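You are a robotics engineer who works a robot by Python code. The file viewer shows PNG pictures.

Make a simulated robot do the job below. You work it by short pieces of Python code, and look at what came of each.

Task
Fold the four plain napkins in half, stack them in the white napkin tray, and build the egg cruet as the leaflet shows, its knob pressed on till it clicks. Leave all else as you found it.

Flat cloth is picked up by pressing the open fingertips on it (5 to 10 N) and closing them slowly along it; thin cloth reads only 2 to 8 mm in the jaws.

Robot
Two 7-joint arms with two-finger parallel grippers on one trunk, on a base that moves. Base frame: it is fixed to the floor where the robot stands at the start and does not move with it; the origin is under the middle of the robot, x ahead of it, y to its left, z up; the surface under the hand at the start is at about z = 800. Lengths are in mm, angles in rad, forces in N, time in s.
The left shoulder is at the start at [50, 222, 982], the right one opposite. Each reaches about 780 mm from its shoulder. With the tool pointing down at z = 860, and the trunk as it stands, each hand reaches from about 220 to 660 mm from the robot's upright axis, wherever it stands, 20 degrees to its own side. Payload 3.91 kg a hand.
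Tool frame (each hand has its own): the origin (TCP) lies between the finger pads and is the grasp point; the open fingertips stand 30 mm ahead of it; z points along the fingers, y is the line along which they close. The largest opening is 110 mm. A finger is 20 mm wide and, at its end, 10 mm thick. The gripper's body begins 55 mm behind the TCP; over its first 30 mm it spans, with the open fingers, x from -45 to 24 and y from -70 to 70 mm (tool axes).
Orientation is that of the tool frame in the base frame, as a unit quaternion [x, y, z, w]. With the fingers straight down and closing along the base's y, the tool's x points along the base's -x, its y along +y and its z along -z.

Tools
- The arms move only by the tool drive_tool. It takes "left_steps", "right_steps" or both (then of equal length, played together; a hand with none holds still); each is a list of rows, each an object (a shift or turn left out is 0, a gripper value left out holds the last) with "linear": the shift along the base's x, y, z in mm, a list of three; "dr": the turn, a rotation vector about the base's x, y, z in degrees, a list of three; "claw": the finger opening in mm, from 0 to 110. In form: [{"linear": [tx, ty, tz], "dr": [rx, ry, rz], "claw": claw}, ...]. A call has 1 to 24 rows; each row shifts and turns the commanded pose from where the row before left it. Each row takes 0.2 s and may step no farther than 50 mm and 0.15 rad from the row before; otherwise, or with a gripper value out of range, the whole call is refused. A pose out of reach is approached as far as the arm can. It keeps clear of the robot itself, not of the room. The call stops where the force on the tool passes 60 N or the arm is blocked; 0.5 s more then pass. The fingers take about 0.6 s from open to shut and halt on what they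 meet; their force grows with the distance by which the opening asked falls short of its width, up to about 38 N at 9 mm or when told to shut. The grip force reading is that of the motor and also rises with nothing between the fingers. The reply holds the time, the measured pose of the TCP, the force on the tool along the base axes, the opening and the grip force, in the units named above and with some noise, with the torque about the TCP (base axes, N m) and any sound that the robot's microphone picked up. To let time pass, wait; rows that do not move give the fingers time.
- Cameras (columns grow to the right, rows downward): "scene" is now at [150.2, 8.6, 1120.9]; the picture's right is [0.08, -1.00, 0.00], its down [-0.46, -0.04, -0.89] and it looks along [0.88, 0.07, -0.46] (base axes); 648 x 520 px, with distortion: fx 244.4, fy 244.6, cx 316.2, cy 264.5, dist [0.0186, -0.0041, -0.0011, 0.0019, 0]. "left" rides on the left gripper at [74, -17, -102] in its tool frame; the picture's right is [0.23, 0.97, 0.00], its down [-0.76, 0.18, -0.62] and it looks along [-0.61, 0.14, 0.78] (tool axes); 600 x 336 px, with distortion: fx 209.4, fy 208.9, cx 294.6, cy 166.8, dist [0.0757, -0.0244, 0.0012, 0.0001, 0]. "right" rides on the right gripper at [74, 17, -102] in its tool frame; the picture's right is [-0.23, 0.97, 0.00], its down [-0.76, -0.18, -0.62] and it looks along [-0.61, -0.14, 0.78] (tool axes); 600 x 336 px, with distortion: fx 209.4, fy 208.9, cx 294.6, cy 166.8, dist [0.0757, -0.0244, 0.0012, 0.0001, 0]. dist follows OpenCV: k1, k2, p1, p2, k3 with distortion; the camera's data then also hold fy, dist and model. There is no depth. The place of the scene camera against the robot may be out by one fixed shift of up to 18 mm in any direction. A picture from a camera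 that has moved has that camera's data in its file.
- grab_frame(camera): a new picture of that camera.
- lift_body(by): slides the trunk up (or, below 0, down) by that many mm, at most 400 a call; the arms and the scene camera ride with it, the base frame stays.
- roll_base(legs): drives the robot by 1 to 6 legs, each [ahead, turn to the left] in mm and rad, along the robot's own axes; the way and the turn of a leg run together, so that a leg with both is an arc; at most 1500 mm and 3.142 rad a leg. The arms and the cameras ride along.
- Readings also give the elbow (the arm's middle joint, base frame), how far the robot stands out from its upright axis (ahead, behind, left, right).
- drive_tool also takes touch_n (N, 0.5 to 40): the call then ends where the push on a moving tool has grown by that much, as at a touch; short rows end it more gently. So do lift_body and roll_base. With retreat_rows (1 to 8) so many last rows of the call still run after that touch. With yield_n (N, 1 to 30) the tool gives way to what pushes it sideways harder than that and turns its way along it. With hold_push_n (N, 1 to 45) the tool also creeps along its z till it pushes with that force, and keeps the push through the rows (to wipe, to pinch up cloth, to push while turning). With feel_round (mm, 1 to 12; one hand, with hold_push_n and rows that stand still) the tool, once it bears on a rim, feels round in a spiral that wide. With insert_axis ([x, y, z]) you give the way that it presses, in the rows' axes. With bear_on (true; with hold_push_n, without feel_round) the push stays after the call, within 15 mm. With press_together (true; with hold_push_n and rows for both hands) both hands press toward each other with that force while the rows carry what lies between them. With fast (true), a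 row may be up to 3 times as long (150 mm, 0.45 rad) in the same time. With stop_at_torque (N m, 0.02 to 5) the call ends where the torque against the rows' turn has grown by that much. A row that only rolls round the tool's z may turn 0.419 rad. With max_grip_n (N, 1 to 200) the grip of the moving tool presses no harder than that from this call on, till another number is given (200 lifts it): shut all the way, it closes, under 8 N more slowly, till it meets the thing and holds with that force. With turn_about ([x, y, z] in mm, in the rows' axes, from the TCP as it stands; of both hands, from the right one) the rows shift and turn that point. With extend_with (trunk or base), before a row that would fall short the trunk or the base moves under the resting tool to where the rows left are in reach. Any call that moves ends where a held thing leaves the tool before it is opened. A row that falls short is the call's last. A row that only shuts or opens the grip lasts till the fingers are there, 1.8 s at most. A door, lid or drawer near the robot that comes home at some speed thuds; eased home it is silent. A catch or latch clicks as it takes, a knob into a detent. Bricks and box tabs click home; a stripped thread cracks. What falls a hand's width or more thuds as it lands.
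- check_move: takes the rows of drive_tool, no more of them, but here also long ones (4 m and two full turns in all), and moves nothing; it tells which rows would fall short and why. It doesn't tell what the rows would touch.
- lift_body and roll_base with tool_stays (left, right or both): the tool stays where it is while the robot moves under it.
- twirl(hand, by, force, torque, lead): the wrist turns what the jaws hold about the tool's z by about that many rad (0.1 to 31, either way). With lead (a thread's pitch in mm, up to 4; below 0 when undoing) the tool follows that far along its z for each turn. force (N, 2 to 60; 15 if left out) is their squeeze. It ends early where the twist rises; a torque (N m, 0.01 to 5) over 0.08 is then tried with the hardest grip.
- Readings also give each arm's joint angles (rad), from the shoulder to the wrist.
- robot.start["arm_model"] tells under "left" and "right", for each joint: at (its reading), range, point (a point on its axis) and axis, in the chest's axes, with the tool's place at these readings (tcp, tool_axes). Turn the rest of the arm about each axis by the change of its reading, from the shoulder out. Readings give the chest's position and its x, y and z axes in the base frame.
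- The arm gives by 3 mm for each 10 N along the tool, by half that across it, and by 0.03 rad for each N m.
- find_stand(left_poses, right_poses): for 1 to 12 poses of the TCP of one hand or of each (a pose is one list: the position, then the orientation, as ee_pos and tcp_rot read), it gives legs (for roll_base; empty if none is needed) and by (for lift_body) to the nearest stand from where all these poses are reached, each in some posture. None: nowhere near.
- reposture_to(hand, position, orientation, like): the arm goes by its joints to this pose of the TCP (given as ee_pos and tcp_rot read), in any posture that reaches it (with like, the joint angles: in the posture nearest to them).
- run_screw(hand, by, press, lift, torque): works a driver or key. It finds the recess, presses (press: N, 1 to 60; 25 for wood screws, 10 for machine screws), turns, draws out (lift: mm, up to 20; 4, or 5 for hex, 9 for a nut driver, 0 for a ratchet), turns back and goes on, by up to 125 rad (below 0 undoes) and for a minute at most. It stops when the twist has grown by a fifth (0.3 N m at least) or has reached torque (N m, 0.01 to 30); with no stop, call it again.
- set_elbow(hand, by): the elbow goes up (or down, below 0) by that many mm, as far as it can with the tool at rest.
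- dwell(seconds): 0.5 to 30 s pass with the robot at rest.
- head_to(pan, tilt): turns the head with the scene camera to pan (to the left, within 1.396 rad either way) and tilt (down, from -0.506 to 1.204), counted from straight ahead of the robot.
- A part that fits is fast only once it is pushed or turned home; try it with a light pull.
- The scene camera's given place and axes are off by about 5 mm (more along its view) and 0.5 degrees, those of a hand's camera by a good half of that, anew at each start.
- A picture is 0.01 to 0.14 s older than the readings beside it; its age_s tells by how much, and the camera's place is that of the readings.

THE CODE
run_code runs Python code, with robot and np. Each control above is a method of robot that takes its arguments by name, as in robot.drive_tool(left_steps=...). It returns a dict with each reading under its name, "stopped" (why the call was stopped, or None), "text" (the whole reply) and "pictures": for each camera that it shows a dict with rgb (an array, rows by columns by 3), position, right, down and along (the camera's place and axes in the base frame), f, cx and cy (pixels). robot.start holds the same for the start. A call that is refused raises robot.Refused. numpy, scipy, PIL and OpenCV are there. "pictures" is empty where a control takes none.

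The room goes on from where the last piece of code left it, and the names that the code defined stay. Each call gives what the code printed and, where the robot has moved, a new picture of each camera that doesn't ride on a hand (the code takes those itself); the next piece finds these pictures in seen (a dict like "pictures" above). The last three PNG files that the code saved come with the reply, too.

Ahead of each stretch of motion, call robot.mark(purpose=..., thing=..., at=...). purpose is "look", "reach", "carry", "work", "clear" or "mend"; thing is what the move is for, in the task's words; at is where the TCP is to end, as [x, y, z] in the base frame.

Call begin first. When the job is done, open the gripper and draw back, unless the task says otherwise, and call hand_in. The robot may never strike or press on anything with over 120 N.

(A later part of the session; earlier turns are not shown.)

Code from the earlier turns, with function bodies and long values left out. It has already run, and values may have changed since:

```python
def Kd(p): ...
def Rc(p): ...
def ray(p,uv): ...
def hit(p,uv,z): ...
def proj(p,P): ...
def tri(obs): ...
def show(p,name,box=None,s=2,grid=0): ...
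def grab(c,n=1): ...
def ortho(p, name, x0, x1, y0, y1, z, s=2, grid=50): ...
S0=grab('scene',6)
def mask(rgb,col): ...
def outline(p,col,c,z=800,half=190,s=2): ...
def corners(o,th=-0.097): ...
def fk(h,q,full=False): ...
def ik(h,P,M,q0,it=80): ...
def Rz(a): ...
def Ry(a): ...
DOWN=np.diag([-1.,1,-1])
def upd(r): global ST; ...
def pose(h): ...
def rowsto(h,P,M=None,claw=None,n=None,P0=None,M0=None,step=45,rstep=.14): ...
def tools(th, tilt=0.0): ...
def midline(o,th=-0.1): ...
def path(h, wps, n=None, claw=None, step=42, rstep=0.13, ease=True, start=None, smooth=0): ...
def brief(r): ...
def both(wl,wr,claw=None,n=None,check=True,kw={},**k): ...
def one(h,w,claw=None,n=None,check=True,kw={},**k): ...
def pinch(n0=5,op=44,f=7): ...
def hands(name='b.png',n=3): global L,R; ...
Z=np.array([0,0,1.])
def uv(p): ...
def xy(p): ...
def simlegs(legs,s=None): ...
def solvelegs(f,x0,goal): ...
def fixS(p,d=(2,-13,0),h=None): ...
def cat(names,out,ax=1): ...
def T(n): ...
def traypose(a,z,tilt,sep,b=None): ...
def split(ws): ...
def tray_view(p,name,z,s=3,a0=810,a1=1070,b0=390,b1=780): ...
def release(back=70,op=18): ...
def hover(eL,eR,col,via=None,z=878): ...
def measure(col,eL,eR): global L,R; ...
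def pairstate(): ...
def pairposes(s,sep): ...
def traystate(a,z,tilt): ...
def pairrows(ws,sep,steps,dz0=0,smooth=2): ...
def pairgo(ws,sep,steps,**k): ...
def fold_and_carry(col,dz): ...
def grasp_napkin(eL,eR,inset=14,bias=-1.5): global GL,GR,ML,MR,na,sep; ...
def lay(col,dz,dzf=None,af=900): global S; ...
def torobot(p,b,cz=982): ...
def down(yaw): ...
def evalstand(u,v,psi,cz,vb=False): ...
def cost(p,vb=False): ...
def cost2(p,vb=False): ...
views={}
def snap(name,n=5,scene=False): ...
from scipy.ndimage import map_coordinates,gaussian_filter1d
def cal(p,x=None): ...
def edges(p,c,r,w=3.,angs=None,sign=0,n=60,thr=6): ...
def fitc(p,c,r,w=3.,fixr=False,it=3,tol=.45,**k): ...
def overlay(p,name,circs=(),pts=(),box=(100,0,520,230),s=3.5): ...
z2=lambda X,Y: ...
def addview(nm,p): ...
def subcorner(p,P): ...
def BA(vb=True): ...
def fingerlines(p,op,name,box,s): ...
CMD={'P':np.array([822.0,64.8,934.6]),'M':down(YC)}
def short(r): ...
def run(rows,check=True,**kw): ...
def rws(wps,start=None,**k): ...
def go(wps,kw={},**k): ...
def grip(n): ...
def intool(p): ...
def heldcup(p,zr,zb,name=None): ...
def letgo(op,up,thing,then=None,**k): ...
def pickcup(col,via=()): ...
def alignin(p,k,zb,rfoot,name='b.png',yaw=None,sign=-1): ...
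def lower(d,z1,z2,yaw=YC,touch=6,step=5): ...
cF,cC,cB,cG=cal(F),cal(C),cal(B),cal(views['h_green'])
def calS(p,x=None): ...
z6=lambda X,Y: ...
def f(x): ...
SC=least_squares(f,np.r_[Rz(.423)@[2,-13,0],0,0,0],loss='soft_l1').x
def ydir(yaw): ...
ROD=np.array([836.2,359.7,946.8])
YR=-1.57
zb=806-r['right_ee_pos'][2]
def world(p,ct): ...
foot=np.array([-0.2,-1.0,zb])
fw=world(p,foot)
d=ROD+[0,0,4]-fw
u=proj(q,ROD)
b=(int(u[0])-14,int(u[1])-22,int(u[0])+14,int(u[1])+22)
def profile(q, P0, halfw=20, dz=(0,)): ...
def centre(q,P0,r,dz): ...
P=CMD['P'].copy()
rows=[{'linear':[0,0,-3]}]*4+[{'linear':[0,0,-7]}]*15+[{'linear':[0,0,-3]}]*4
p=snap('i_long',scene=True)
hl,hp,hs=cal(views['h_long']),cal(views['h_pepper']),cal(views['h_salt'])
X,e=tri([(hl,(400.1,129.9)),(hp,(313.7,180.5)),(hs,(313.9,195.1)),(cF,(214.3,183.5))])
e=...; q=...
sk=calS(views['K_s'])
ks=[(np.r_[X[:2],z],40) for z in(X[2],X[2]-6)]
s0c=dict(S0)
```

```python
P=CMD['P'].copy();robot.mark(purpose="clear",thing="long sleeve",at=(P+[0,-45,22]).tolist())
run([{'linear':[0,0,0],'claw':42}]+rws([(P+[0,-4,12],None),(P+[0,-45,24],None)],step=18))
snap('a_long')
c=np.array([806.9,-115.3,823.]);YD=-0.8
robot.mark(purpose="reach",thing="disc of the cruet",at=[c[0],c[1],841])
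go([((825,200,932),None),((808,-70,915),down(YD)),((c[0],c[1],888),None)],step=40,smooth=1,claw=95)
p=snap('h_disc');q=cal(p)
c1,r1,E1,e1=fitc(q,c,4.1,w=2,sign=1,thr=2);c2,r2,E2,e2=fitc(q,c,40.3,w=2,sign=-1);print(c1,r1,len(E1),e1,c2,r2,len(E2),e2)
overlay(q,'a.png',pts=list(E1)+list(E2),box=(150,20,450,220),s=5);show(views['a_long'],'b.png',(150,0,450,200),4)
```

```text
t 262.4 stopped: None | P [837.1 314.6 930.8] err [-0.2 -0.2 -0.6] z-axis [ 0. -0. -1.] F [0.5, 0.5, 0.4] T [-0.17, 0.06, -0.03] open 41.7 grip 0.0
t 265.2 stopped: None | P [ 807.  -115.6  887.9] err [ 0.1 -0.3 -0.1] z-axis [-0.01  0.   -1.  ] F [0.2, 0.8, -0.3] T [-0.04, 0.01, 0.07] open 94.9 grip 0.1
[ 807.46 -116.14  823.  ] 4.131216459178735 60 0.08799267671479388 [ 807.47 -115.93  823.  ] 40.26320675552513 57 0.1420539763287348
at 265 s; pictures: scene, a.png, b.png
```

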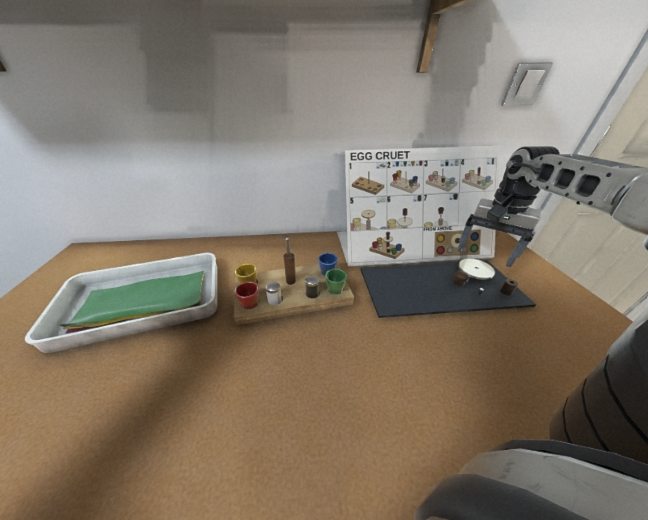

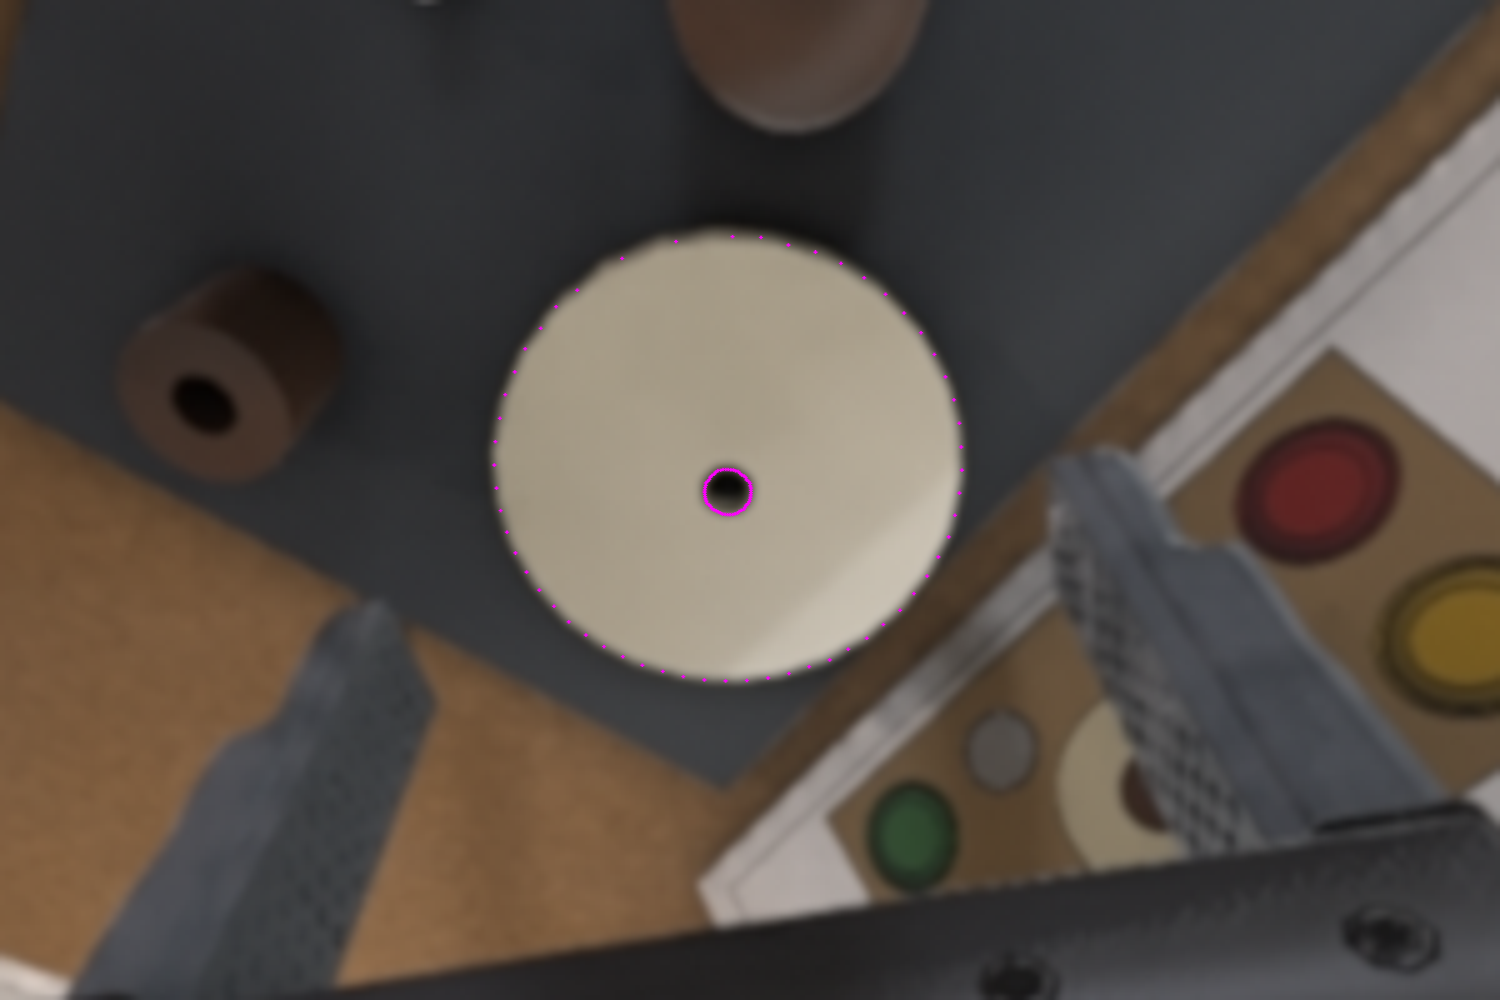

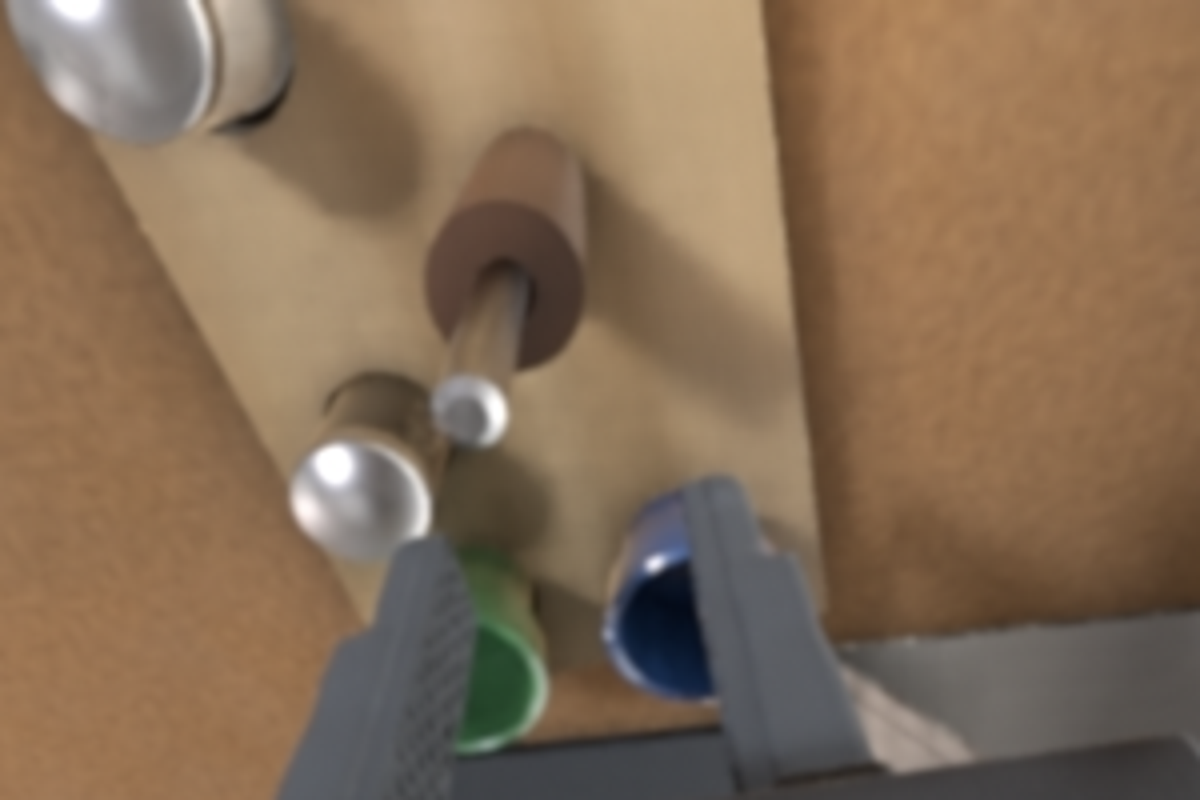

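```python
cc=np.array([807.5,-116.0,0])+1.3*ydir(YD)
go([((cc[0],cc[1],870),None),((cc[0],cc[1],842),None)],step=15)
snap('d_disc')
r=grip(18);assert 76<r['right_opening']<82;zt=823-r['right_ee_pos'][2];print(zt)
snap('g_disc')
robot.mark(purpose="carry",thing="disc onto the rod",at=[ROD[0]+1.3,ROD[1],926])
go([((cc[0],cc[1],885),None)],step=16)
p=snap('l_disc',scene=True)
for nm in('d_disc','g_disc','l_disc'):
    t=intool(views[nm]);c1,r1,E1,e1=fitc(t,[0,-1.3,zt],4.2,w=2,sign=1,thr=2);c2,r2,E2,e2=fitc(t,[0,-1.3,zt],40.3,w=2,sign=-1);print(nm,c1,r1,e1,c2,r2,len(E2),e2)
overlay(t,'a.png',pts=list(E1)+list(E2),box=(150,20,450,220),s=5);show(views['l_disc_s'],'c.png',(440,190,550,310),9)
```

```text
t 266.6 stopped: None | P [ 808.1 -115.3  841.6] err [-0.3 -0.2 -0.4] z-axis [-0.01  0.01 -1.  ] F [-0.4, 0.0, 2.1] T [0.03, -0.03, 0.04] open 94.9 grip 0.2
t 268.1 stopped: None | P [ 808.2 -115.4  841.5] err [-0.2 -0.3 -0.5] z-axis [-0.01  0.   -1.  ] F [-0.9, -0.2, 2.1] T [0.18, -0.14, 0.06] open 79.1 grip 18.6
-18.5
t 269.4 stopped: None | P [ 808.2 -115.6  884.6] err [-0.2 -0.5 -0.4] z-axis [-0.  0. -1.] F [0.3, -0.1, -1.3] T [0.15, 0.03, 0.03] open 79.0 grip 18.2
d_disc [  0.22  -1.16 -18.5 ] 4.290790077558929 0.0888451517587146 [  0.28  -1.01 -18.5 ] 40.16994006303455 58 0.1411200132885962
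g_disc [ -0.02  -1.55 -18.5 ] 4.288101363706268 0.08987589868438627 [  0.05  -1.38 -18.5 ] 40.13309771922994 53 0.17107504009781607
l_disc [ -0.15  -1.39 -18.5 ] 4.414241604380418 0.1459777018831122 [ -0.6  -0.8 -18.5] 40.44878540267641 41 0.24414709710469376
at 269 s; pictures: scene, a.png, c.png
```

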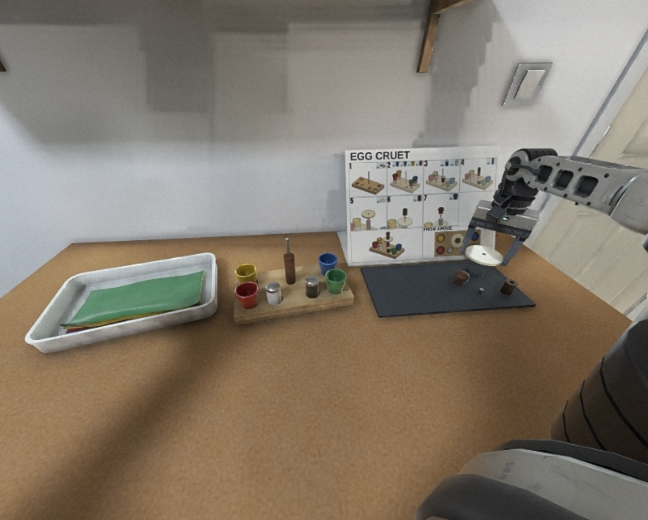

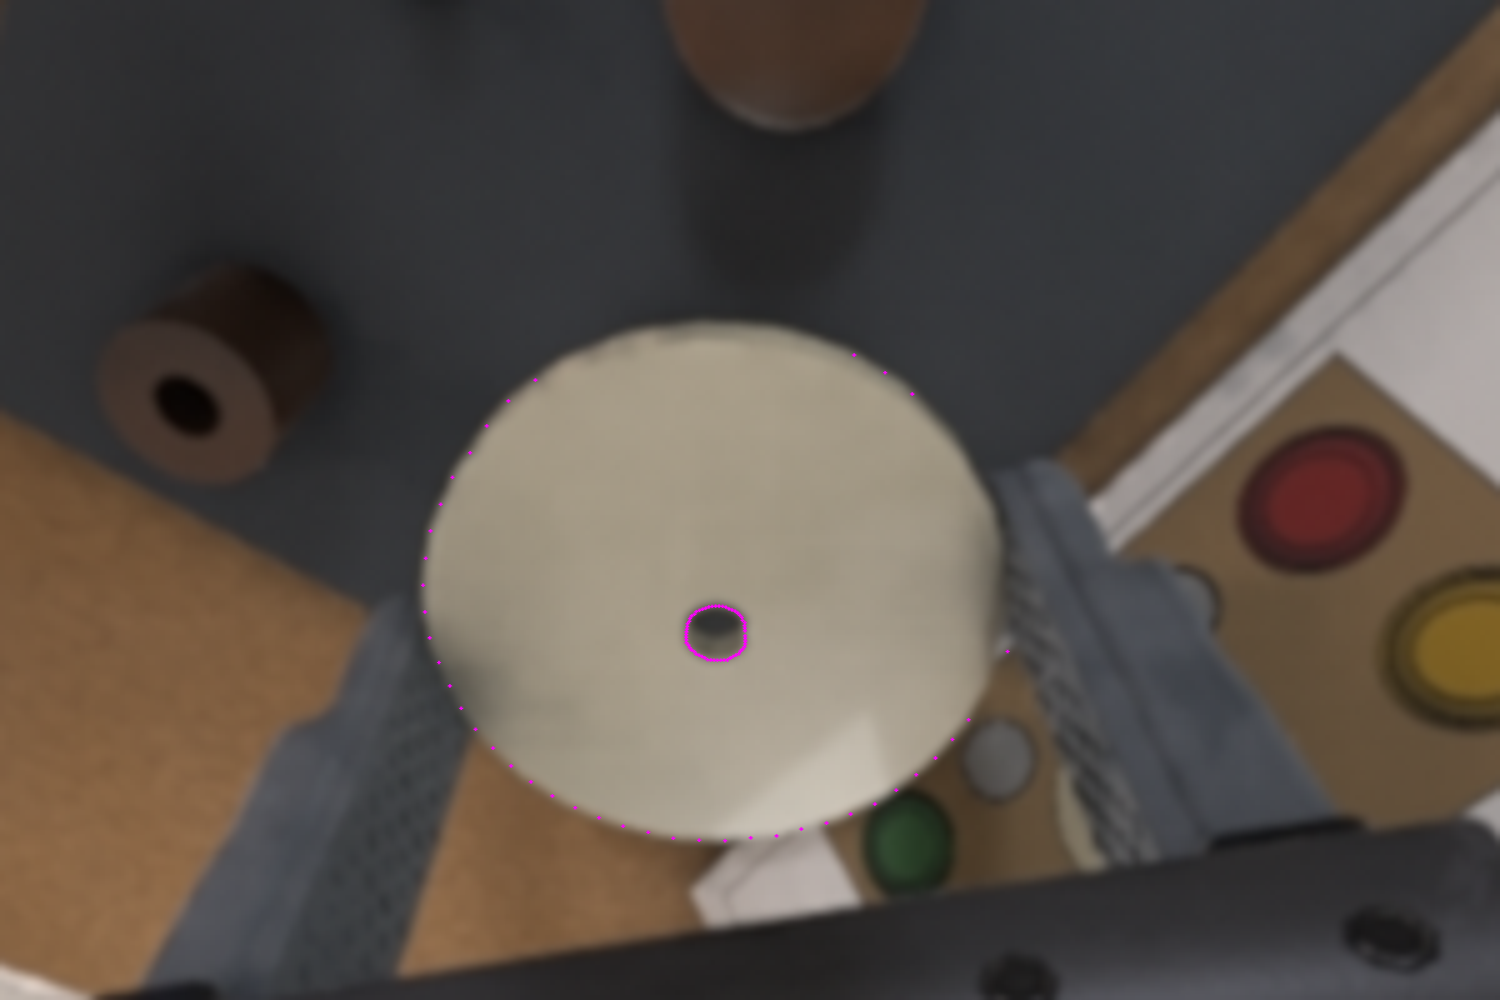

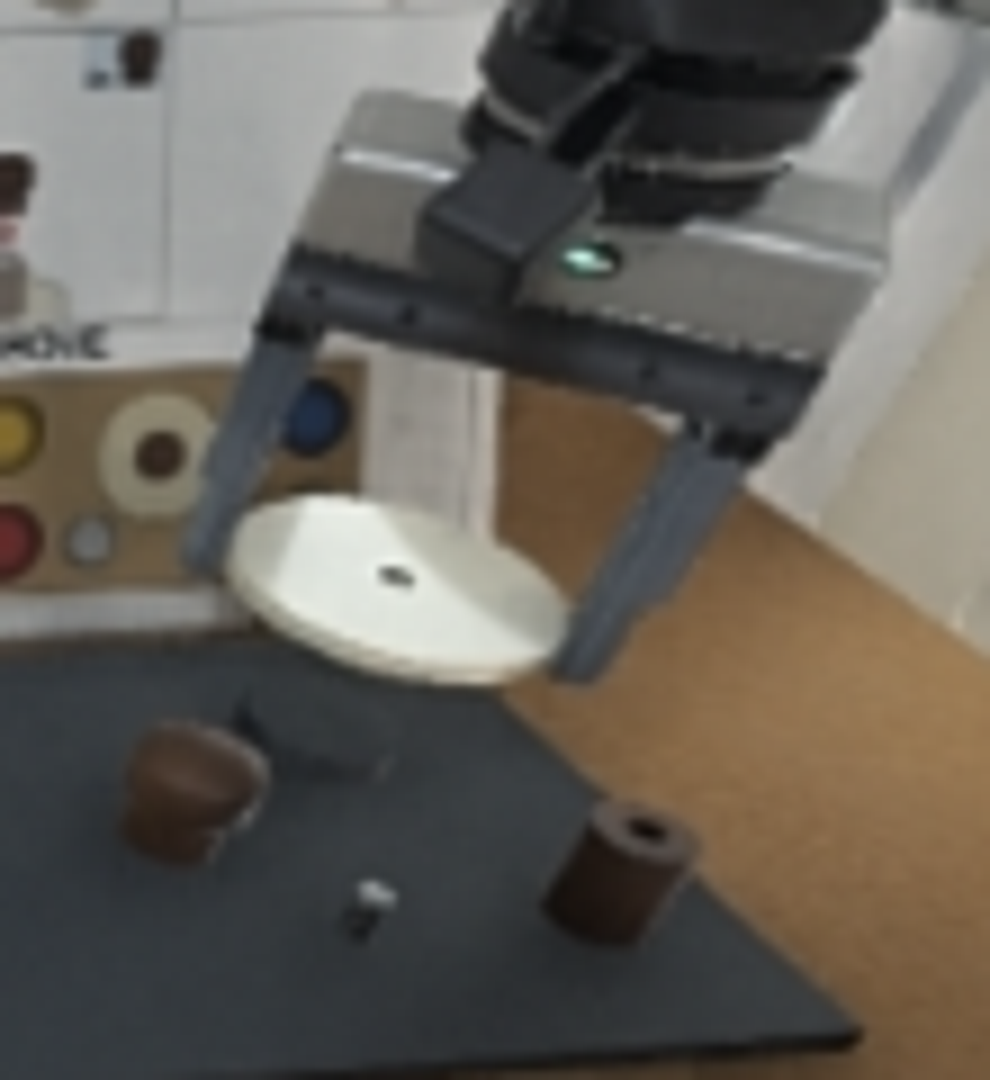

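```python
qa=cal(views['a_long']);cr,rr,Er,er=fitc(qa,ROD,2.2,w=1.2,sign=1);print('rod tip from last close view',cr,rr,er)
ROD[:2]=(ROD[:2]+cr[:2])/2
hole=np.array([-0.1,-1.45,zt-6]);P=ROD+[0,0,5]-Rz(YR)@hole
go([((806,-80,930),down(-0.9)),((825,230,992),down(YR)),((P[0],P[1]-15,992),None),((P[0],P[1],985),None),(P,None)],step=34,smooth=1)
p=snap('o_disc',scene=True)
t=intool(p);c1,r1,E1,e1=fitc(t,[0,-1.3,zt],4.2,w=2,sign=1,thr=2);print(c1,r1,e1);print('hole - rod',world(p,c1-[0,0,6])-ROD)
overlay(cal(p),'a.png',circs=[(ROD,3.5)],box=(200,60,400,210),s=6);show(views['o_disc_s'],'c.png',(240,170,340,300),8)
```

```text
rod tip from last close view [835.06 359.9  946.8 ] 2.337834883322151 0.05847345686666995
t 273.3 stopped: None | P [836.3 360.1 975.6] err [-0.8  0.4 -0.7] z-axis [-0.    0.01 -1.  ] F [-0.7, -2.4, 0.4] T [0.44, -0.14, 0.1] open 79.0 grip 19.2
[  0.27  -1.43 -18.5 ] 4.454316726135121 0.09559765237739094
hole - rod [-0.75  0.16  4.3 ]
at 273 s; pictures: scene, a.png, c.png
```

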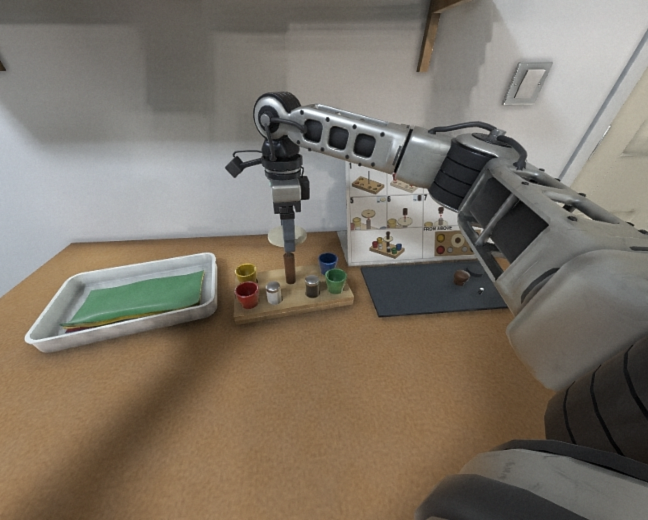

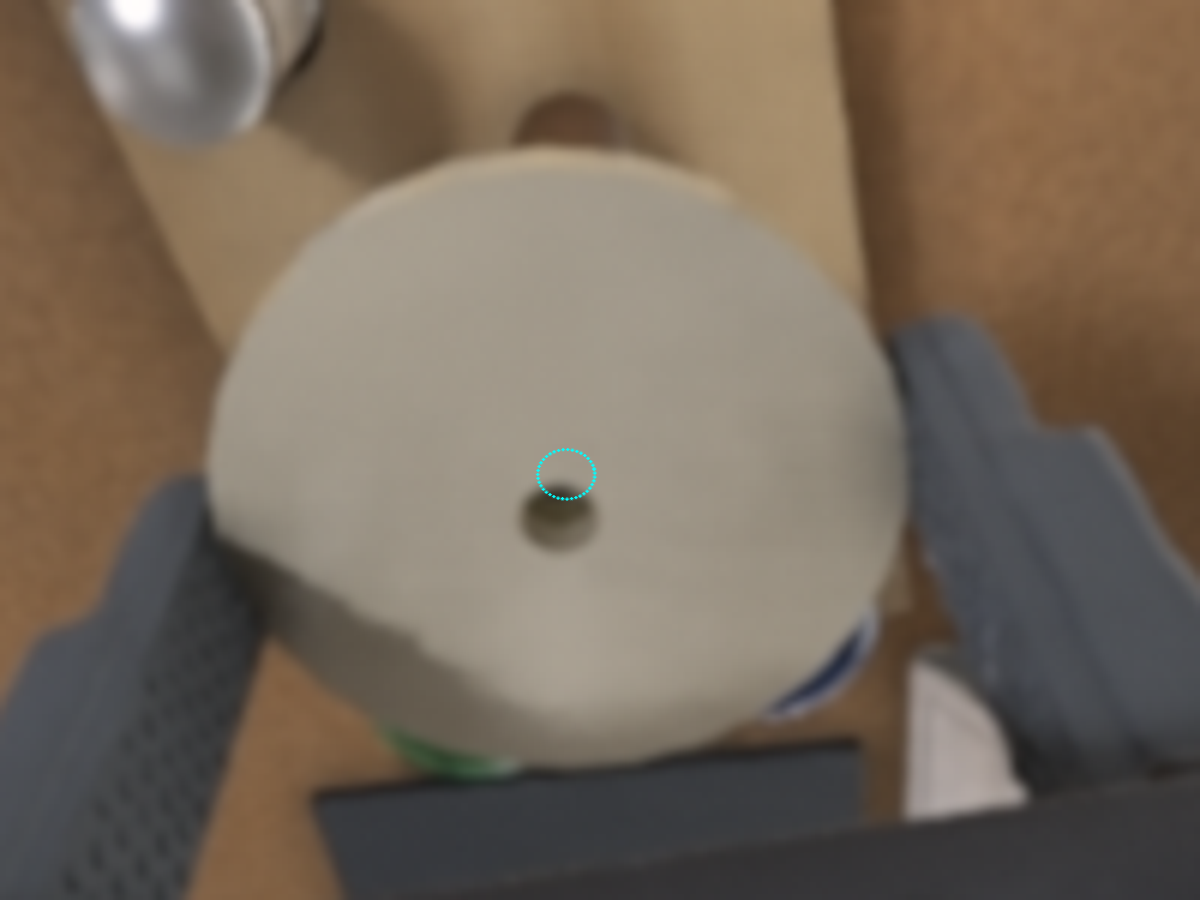

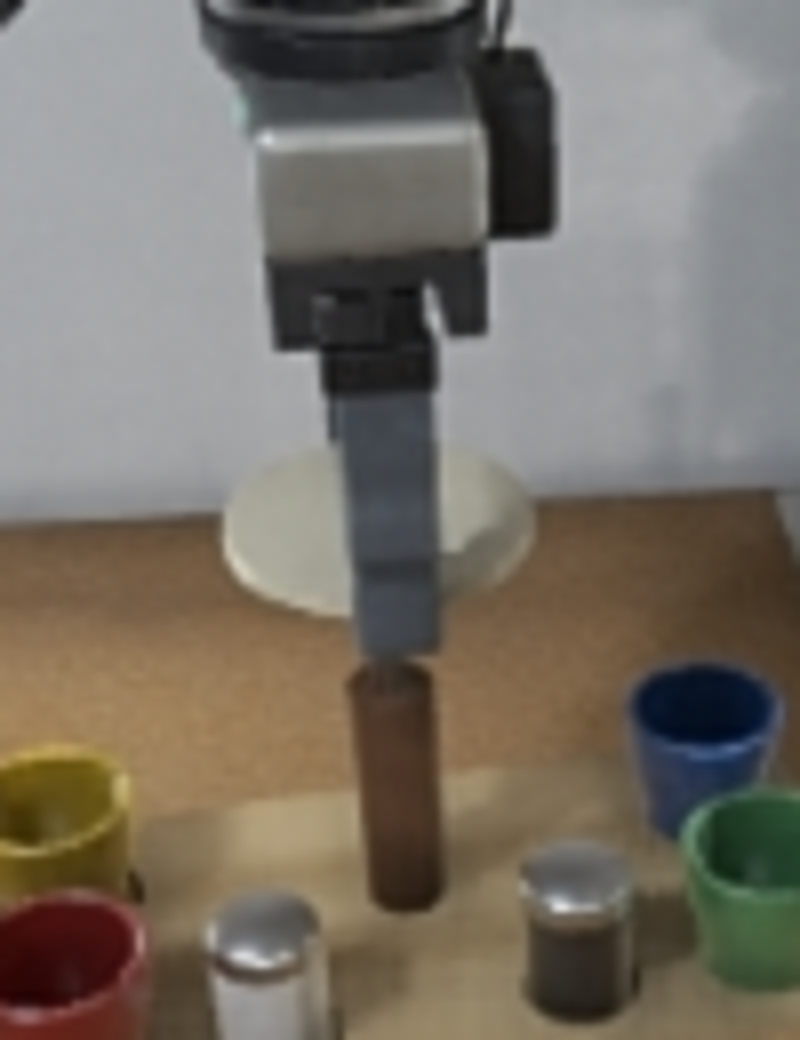

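```python
robot.mark(purpose="work",thing="slide the disc down the rod",at=[836.8,359.9,925.6])
rows=[{'linear':[0.5,-0.1,-2]}]+[{'linear':[0,0,-2.5]}]*4+[{'linear':[0,0,-5]}]*6+[{'linear':[0,0,-3]}]*4
r=run(rows,touch_n=6)
p=snap('i_disc',scene=True);show(p,'a.png',(180,20,420,200),5);show(views['i_disc_s'],'c.png',(220,180,380,330),6)
```

```text
t 276.9 stopped: stopped in row 15 (right hand): the force on the tool changed by as much as was asked; the commanded pose now lies on the row's line, as far along as the tool got | P [837.3 360.  926.4] err [0. 0. 0.] z-axis [-0.    0.01 -1.  ] F [-0.3, 0.2, 2.9] T [0.01, -0.25, 0.15] open 79.0 grip 18.2
  >> stopped in row 15 (right hand): the force on the tool changed by as much as was asked; the commanded pose now lies on the row's line, as far along as the tool got
at 277 s; pictures: scene, a.png, c.png
```

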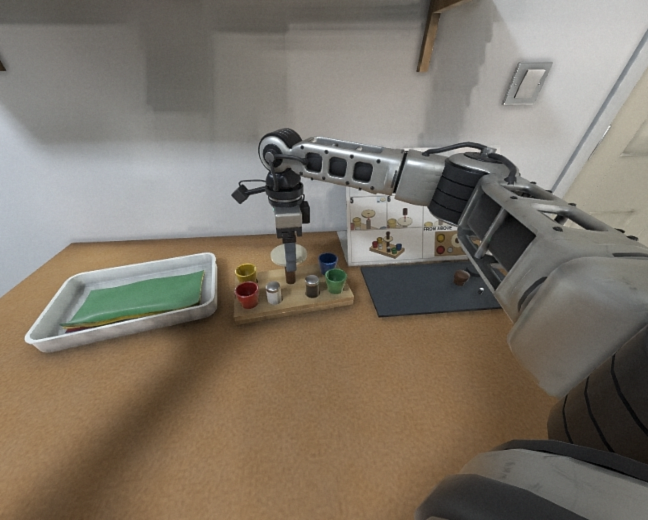

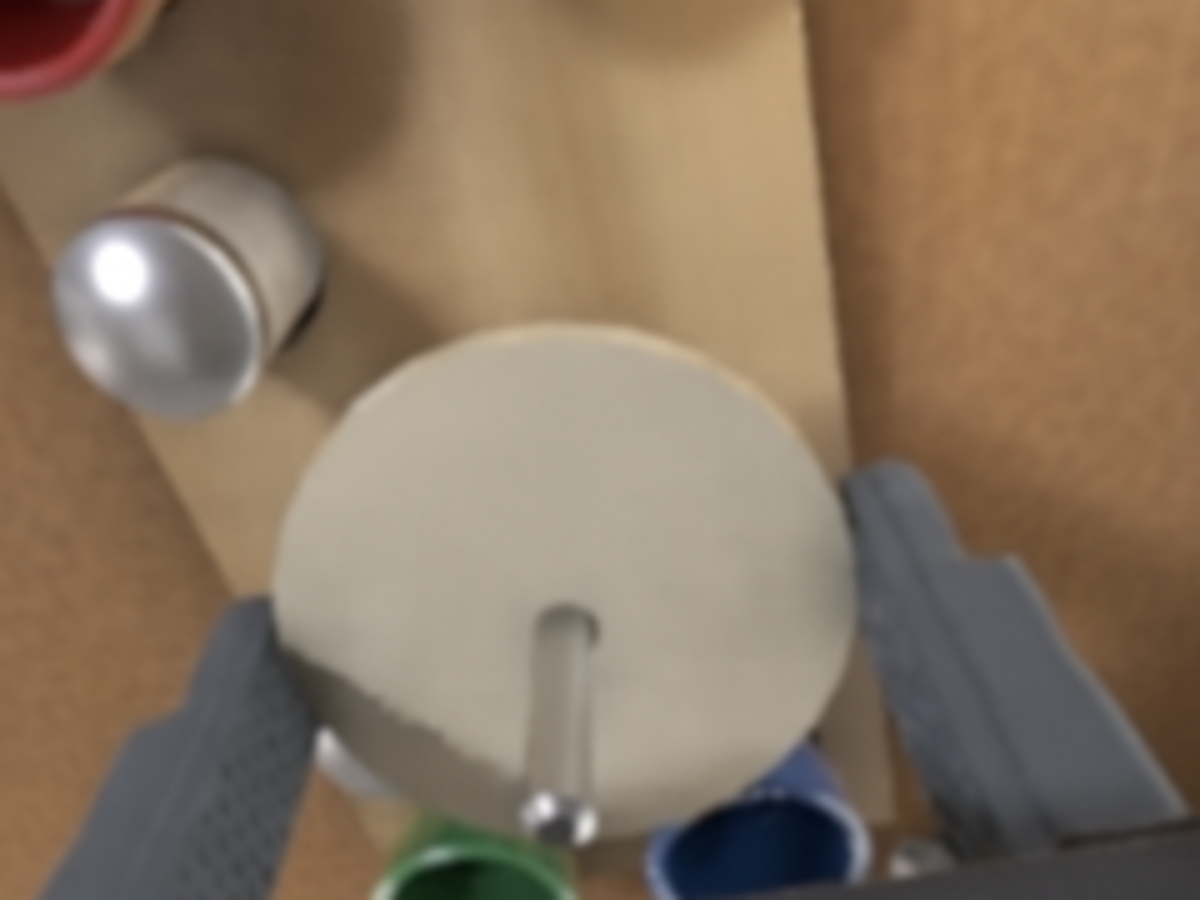

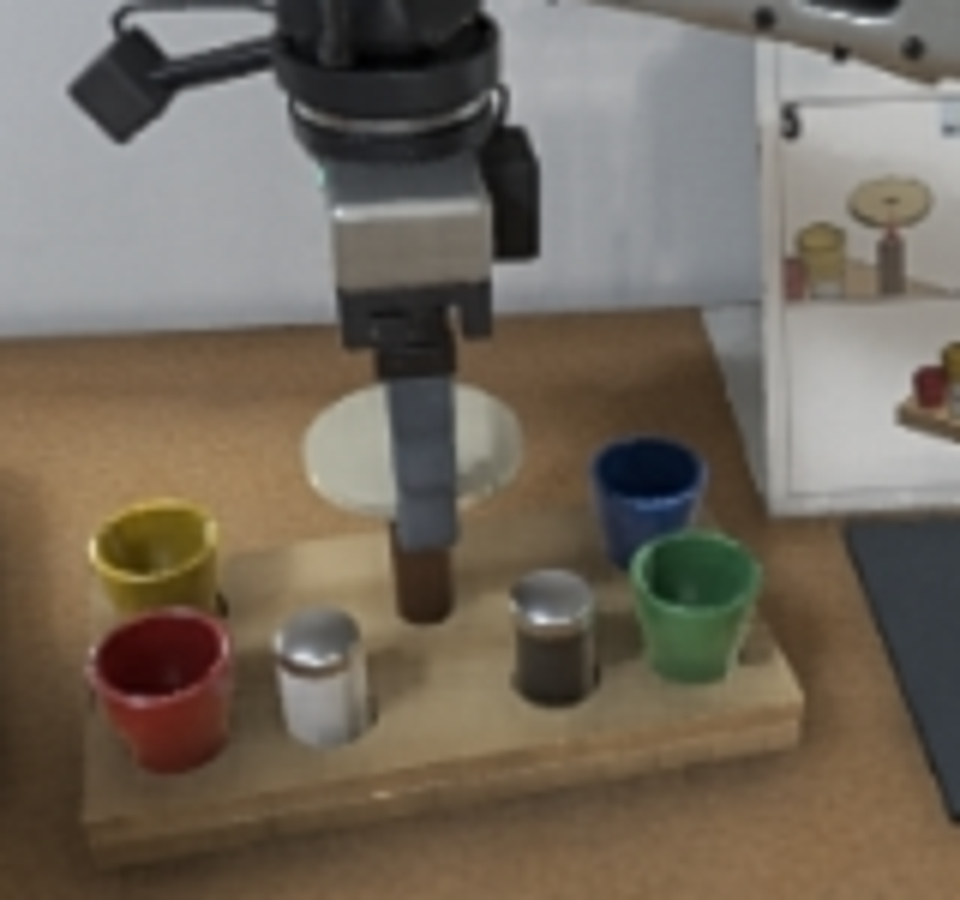

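```python
P=CMD['P'].copy();robot.mark(purpose="clear",thing="disc",at=(P+[0,-45,28]).tolist())
run([{'linear':[0,0,0],'claw':96}]+rws([(P+[0,-3,20],None),(P+[0,-45,30],None)],step=18))
snap('a_disc')
qd=cal(views['h_disc']);X,e=tri([(qd,(190.3,100.5)),(cF,(147.5,178)),(cC,z2(174,662))]);print(X,e)
c=np.array([X[0],X[1],836.5])
robot.mark(purpose="reach",thing="short sleeve of the cruet",at=[c[0],c[1],851])
go([((815,215,955),None),((738,-100,915),None),((c[0],c[1],890),None)],step=40,smooth=1,claw=38)
p=snap('h_short');q=cal(p)
c1,r1,E1,e1=fitc(q,c,4.2,w=2,sign=1,thr=2);c2,r2,E2,e2=fitc(q,c,12,w=2,thr=2);print(c1,r1,len(E1),e1,c2,r2,len(E2),e2)
overlay(q,'a.png',pts=list(E1)+list(E2),box=(150,0,450,200),s=5);show(views['a_disc'],'b.png',(150,0,450,200),4)
```

```text
t 278.7 stopped: None | P [837.3 314.2 956.2] err [ 0.  -0.8 -0.2] z-axis [ 0.    0.01 -1.  ] F [0.9, 0.4, 0.3] T [0.02, -0.11, 0.06] open 96.0 grip 0.0
[ 729.44 -140.17  834.88] [array([-0.3, -0.1]), array([-0.2,  0.1]), array([ 0.3, -0.1])]
t 281.8 stopped: None | P [ 728.7 -141.1  889.3] err [-0.7 -0.9 -0.7] z-axis [-0.  0. -1.] F [0.7, 1.7, 0.8] T [-0.26, -0.03, 0.12] open 40.0 grip 0.1
[ 729.7  -138.87  836.5 ] 4.2591868567877516 60 0.082524193569543 [ 729.73 -138.86  836.5 ] 12.059564328269252 52 0.16601128169802484
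at 282 s; pictures: scene, a.png, b.png
```

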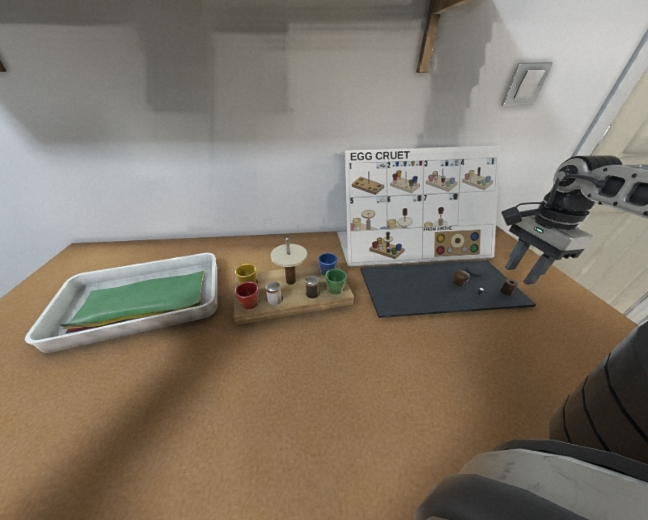

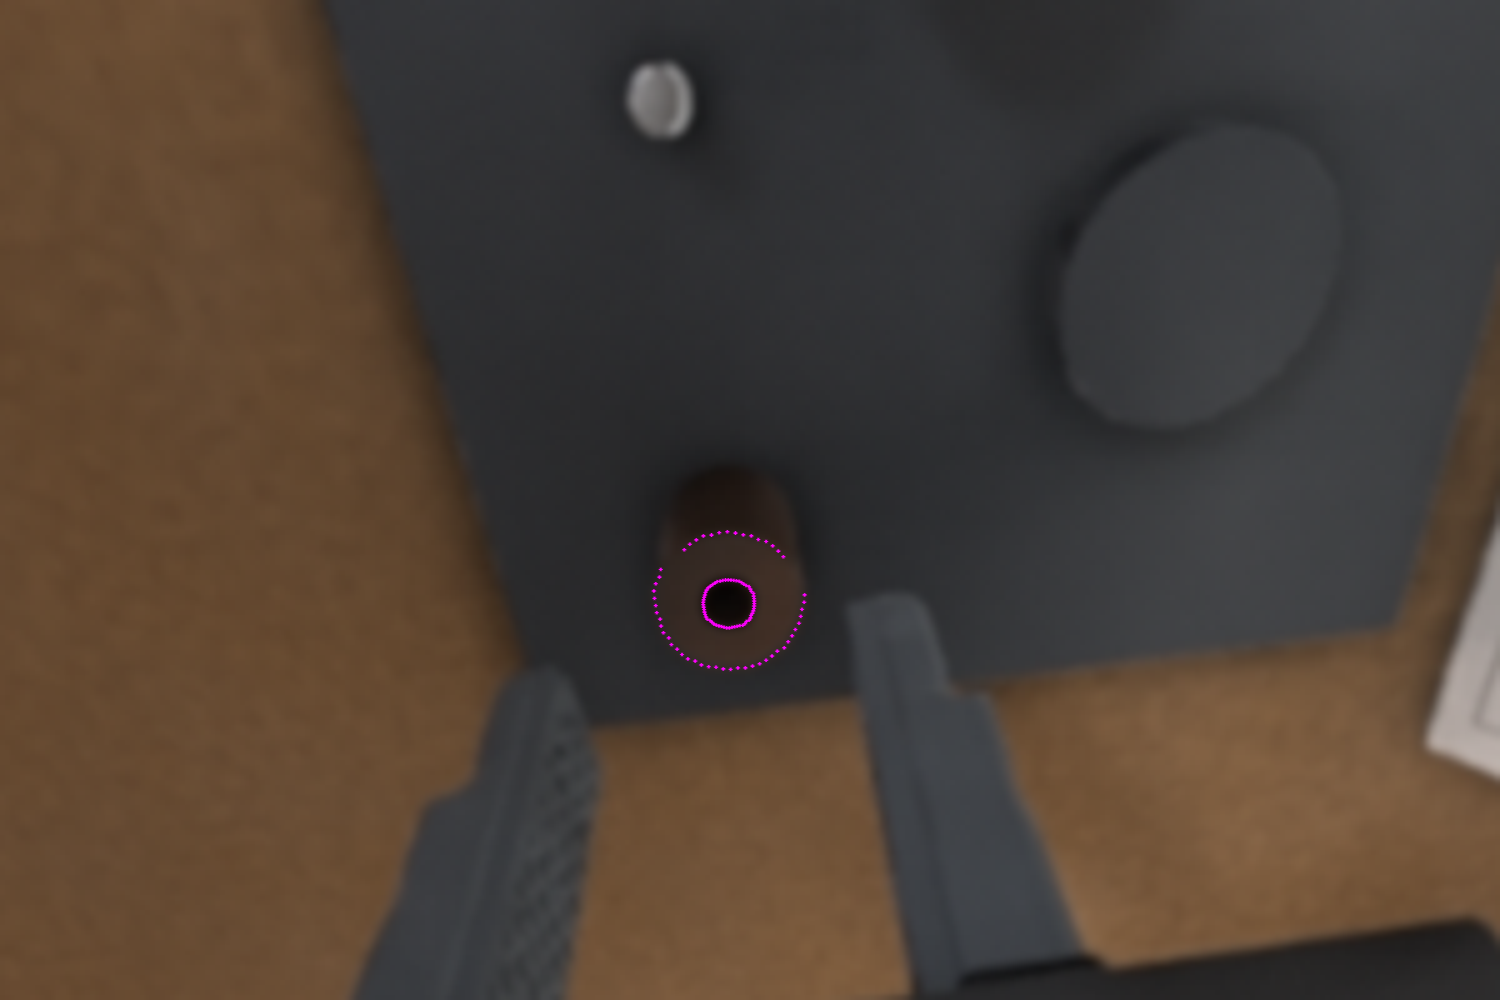

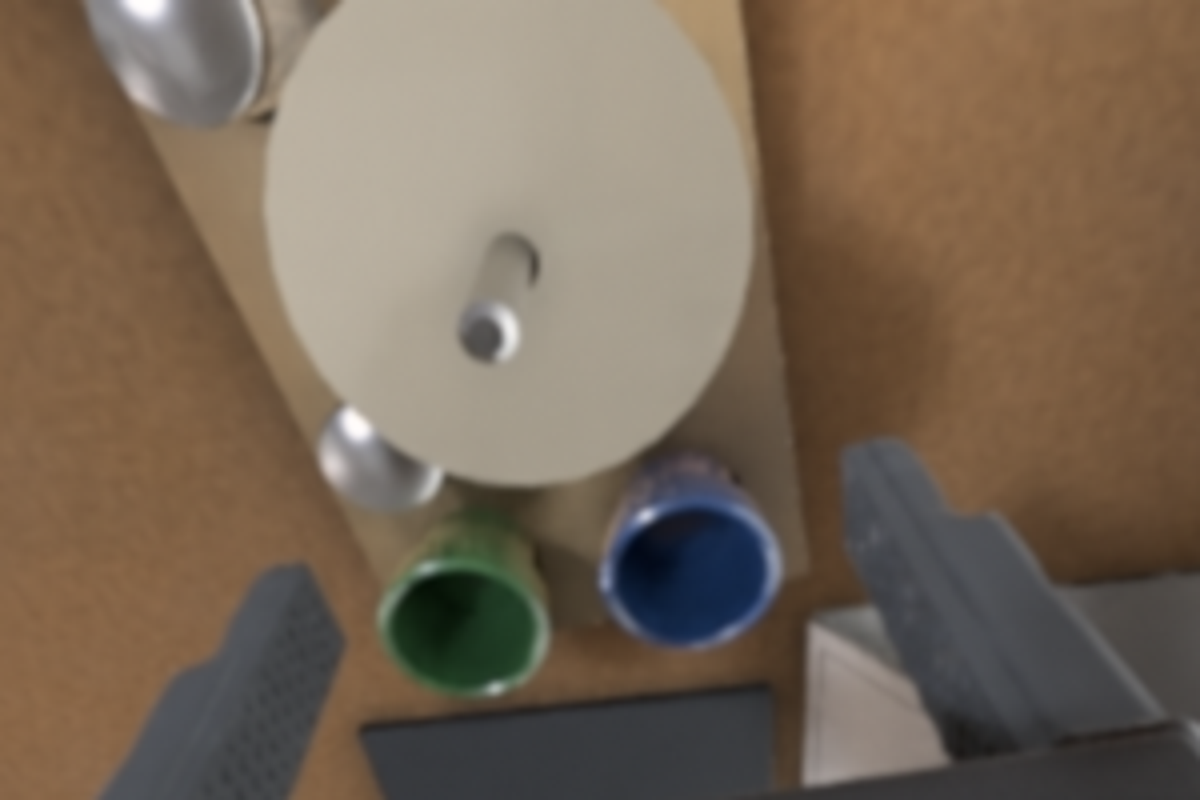

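```python
cr,rr,Er,er=fitc(cal(views['a_disc']),ROD,2.3,w=1.2,sign=1);print('rod tip',cr,rr,er)
cc=np.array([729.7,-139.0,0])+1.4*ydir(YR)
go([((cc[0],cc[1],875),None),((cc[0],cc[1],849),None)],step=15)
r=grip(20);assert 20<r['right_opening']<26;zb=806.3-r['right_ee_pos'][2];zt=836.3-r['right_ee_pos'][2];print(zb,zt)
p=snap('g_short');t=intool(p);c1,r1,E1,e1=fitc(t,[0,-1.3,zt],4.2,w=2,sign=1,thr=2);print('bore top in tool',c1,r1,e1)
ROD[:2]=(835.4,359.8)
foot=np.array([c1[0],c1[1]+.3,zb]);P=ROD+[0,0,5]-Rz(YR)@foot
robot.mark(purpose="carry",thing="short sleeve onto the rod",at=[P[0],P[1],952])
go([((cc[0],cc[1],890),None),((750,-50,945),None),((825,270,P[2]+14),None),((P[0],P[1]-12,P[2]+14),None),((P[0],P[1],P[2]+8),None),(P,None)],step=34,smooth=1)
p=snap('o_short',scene=True);t=intool(p);c1,r1,E1,e1=fitc(t,[0,-1.3,zt],4.2,w=2,sign=1,thr=2)
c2,r2,E2,e2=fitc(t,[0,-1.3,zb],12,w=2.5,thr=2,fixr=True,angs=np.radians(np.r_[110:251:5]));print('top',c1,'foot in tool',c2,len(E2),e2,'foot - rod',world(p,c2)-ROD)
overlay(cal(p),'a.png',circs=[(ROD,3.5)],pts=list(E1)+list(E2),box=(230,40,370,190),s=7);show(views['o_short_s'],'c.png',(250,170,330,290),9)
```

```text
rod tip [834.53 359.99 946.8 ] 2.822298474007486 0.17208864978626642
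t 282.9 stopped: None | P [ 731.1 -139.5  848.7] err [ 0.  -0.5 -0.3] z-axis [-0.  0. -1.] F [1.1, -0.7, 2.5] T [0.16, -0.07, 0.14] open 38.4 grip 0.0
t 283.9 stopped: None | P [ 731.1 -139.5  848.9] err [ 0.  -0.5 -0.1] z-axis [-0.  0. -1.] F [1.0, -0.6, 2.5] T [0.16, -0.07, 0.15] open 23.1 grip 17.2
-42.60000000000002 -12.600000000000023
bore top in tool [ -0.2   -1.34 -12.6 ] 4.381663498195537 0.07475052022716314
t 288.1 stopped: None | P [835.9 359.8 993.6] err [-0.5  0.2 -0.8] z-axis [-0.  0. -1.] F [0.4, -0.2, 0.9] T [0.05, 0.18, 0.08] open 23.0 grip 18.8
top [ -0.07  -1.4  -12.6 ] foot in tool [  0.32  -1.17 -42.6 ] 29 0.10957170058551988 foot - rod [-0.73 -0.14  4.2 ]
at 288 s; pictures: scene, a.png, c.png
```

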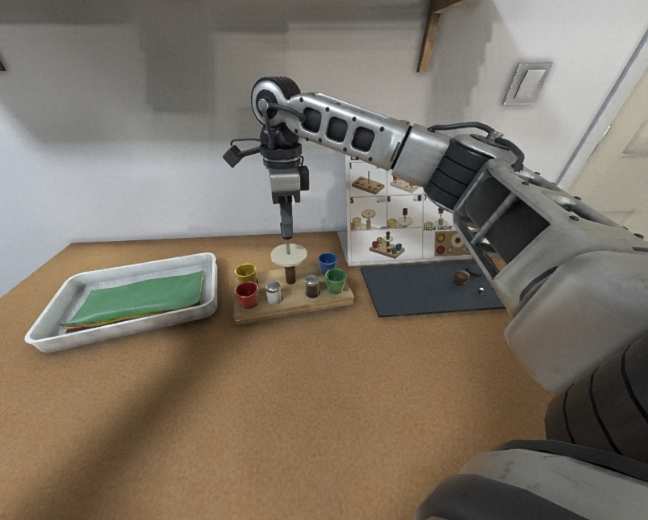

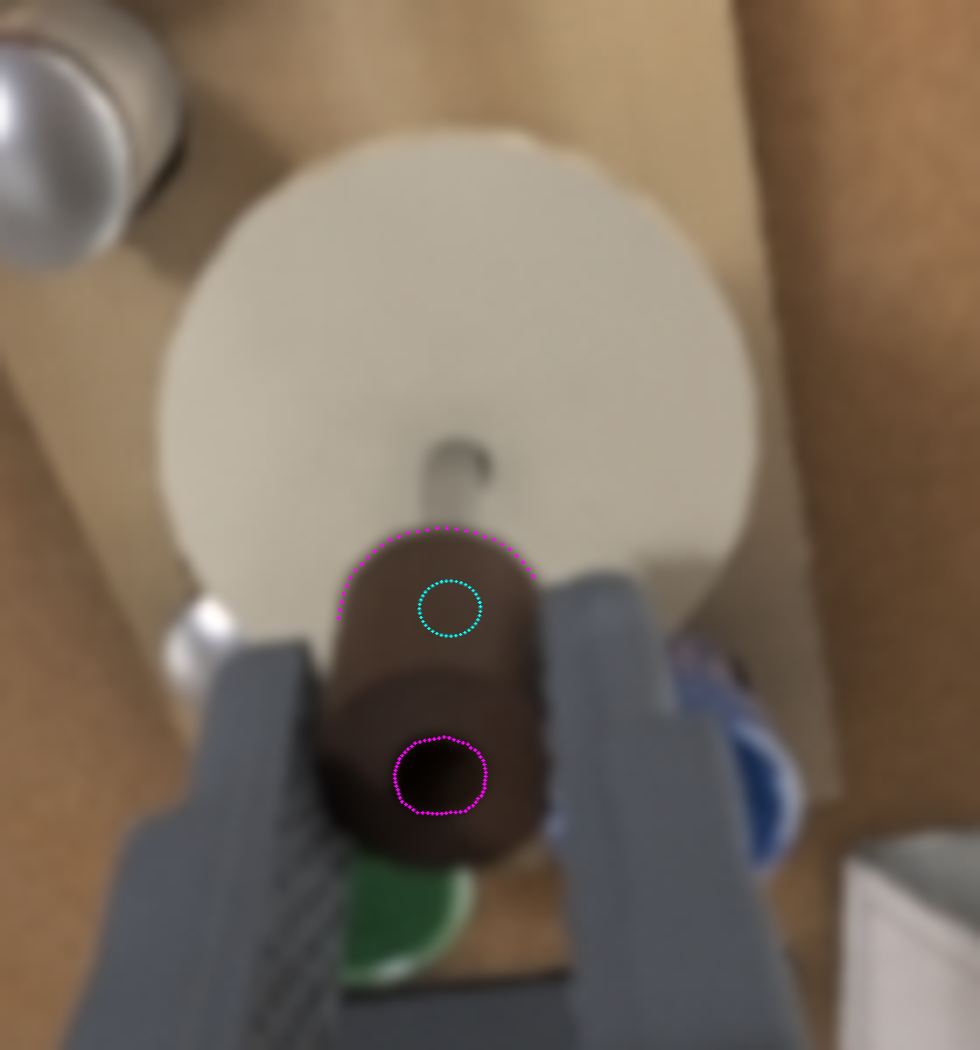

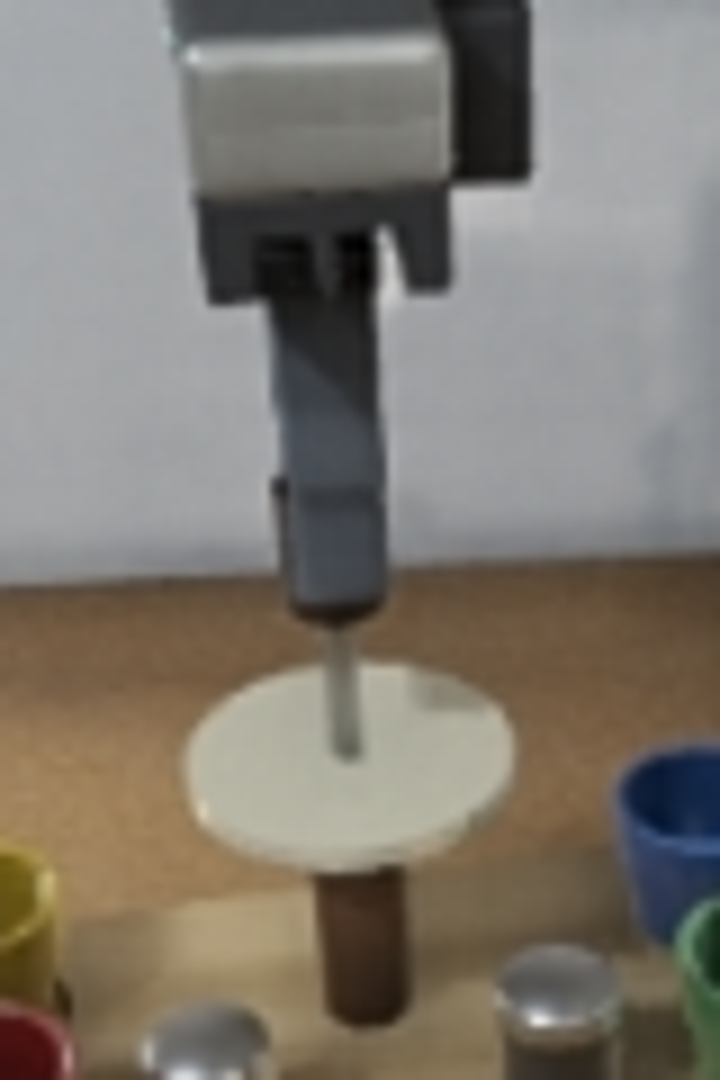

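```python
robot.mark(purpose="work",thing="slide the short sleeve down the rod",at=[836.5,359.9,950.5])
rows=[{'linear':[0.4,0,-2]}]+[{'linear':[0,0,-2.5]}]*4+[{'linear':[0,0,-5]}]*5+[{'linear':[0,0,-3]}]*4
r=run(rows,touch_n=6)
p=snap('i_short',scene=True);show(p,'a.png',(180,20,420,200),5)
# knob shape from stored views
hl,hs=cal(views['h_long']),cal(views['h_salt'])
show(views['h_long'],T('1'),(345,50,410,110),10,grid=10);show(views['h_salt'],T('2'),(285,120,350,180),10,grid=10);cat([T('1'),T('2')],'b.png')
S=grab('scene',8);views['kn_s']=S;show(S,T('1'),(445,260,480,292),22,grid=5);show(views['l_disc_s'],T('2'),(445,260,480,292),22,grid=5);cat([T('1'),T('2')],'c.png')
```

```text
t 291.6 stopped: stopped in row 14 (right hand): the force on the tool changed by as much as was asked; the commanded pose now lies on the row's line, as far along as the tool got | P [836.2 359.4 949.7] err [0. 0. 0.] z-axis [ 0.  0. -1.] F [1.0, -0.3, 3.1] T [0.13, -0.04, 0.0] open 23.0 grip 18.5
  >> stopped in row 14 (right hand): the force on the tool changed by as much as was asked; the commanded pose now lies on the row's line, as far along as the tool got
at 292 s; pictures: scene, a.png, b.png, c.png
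```

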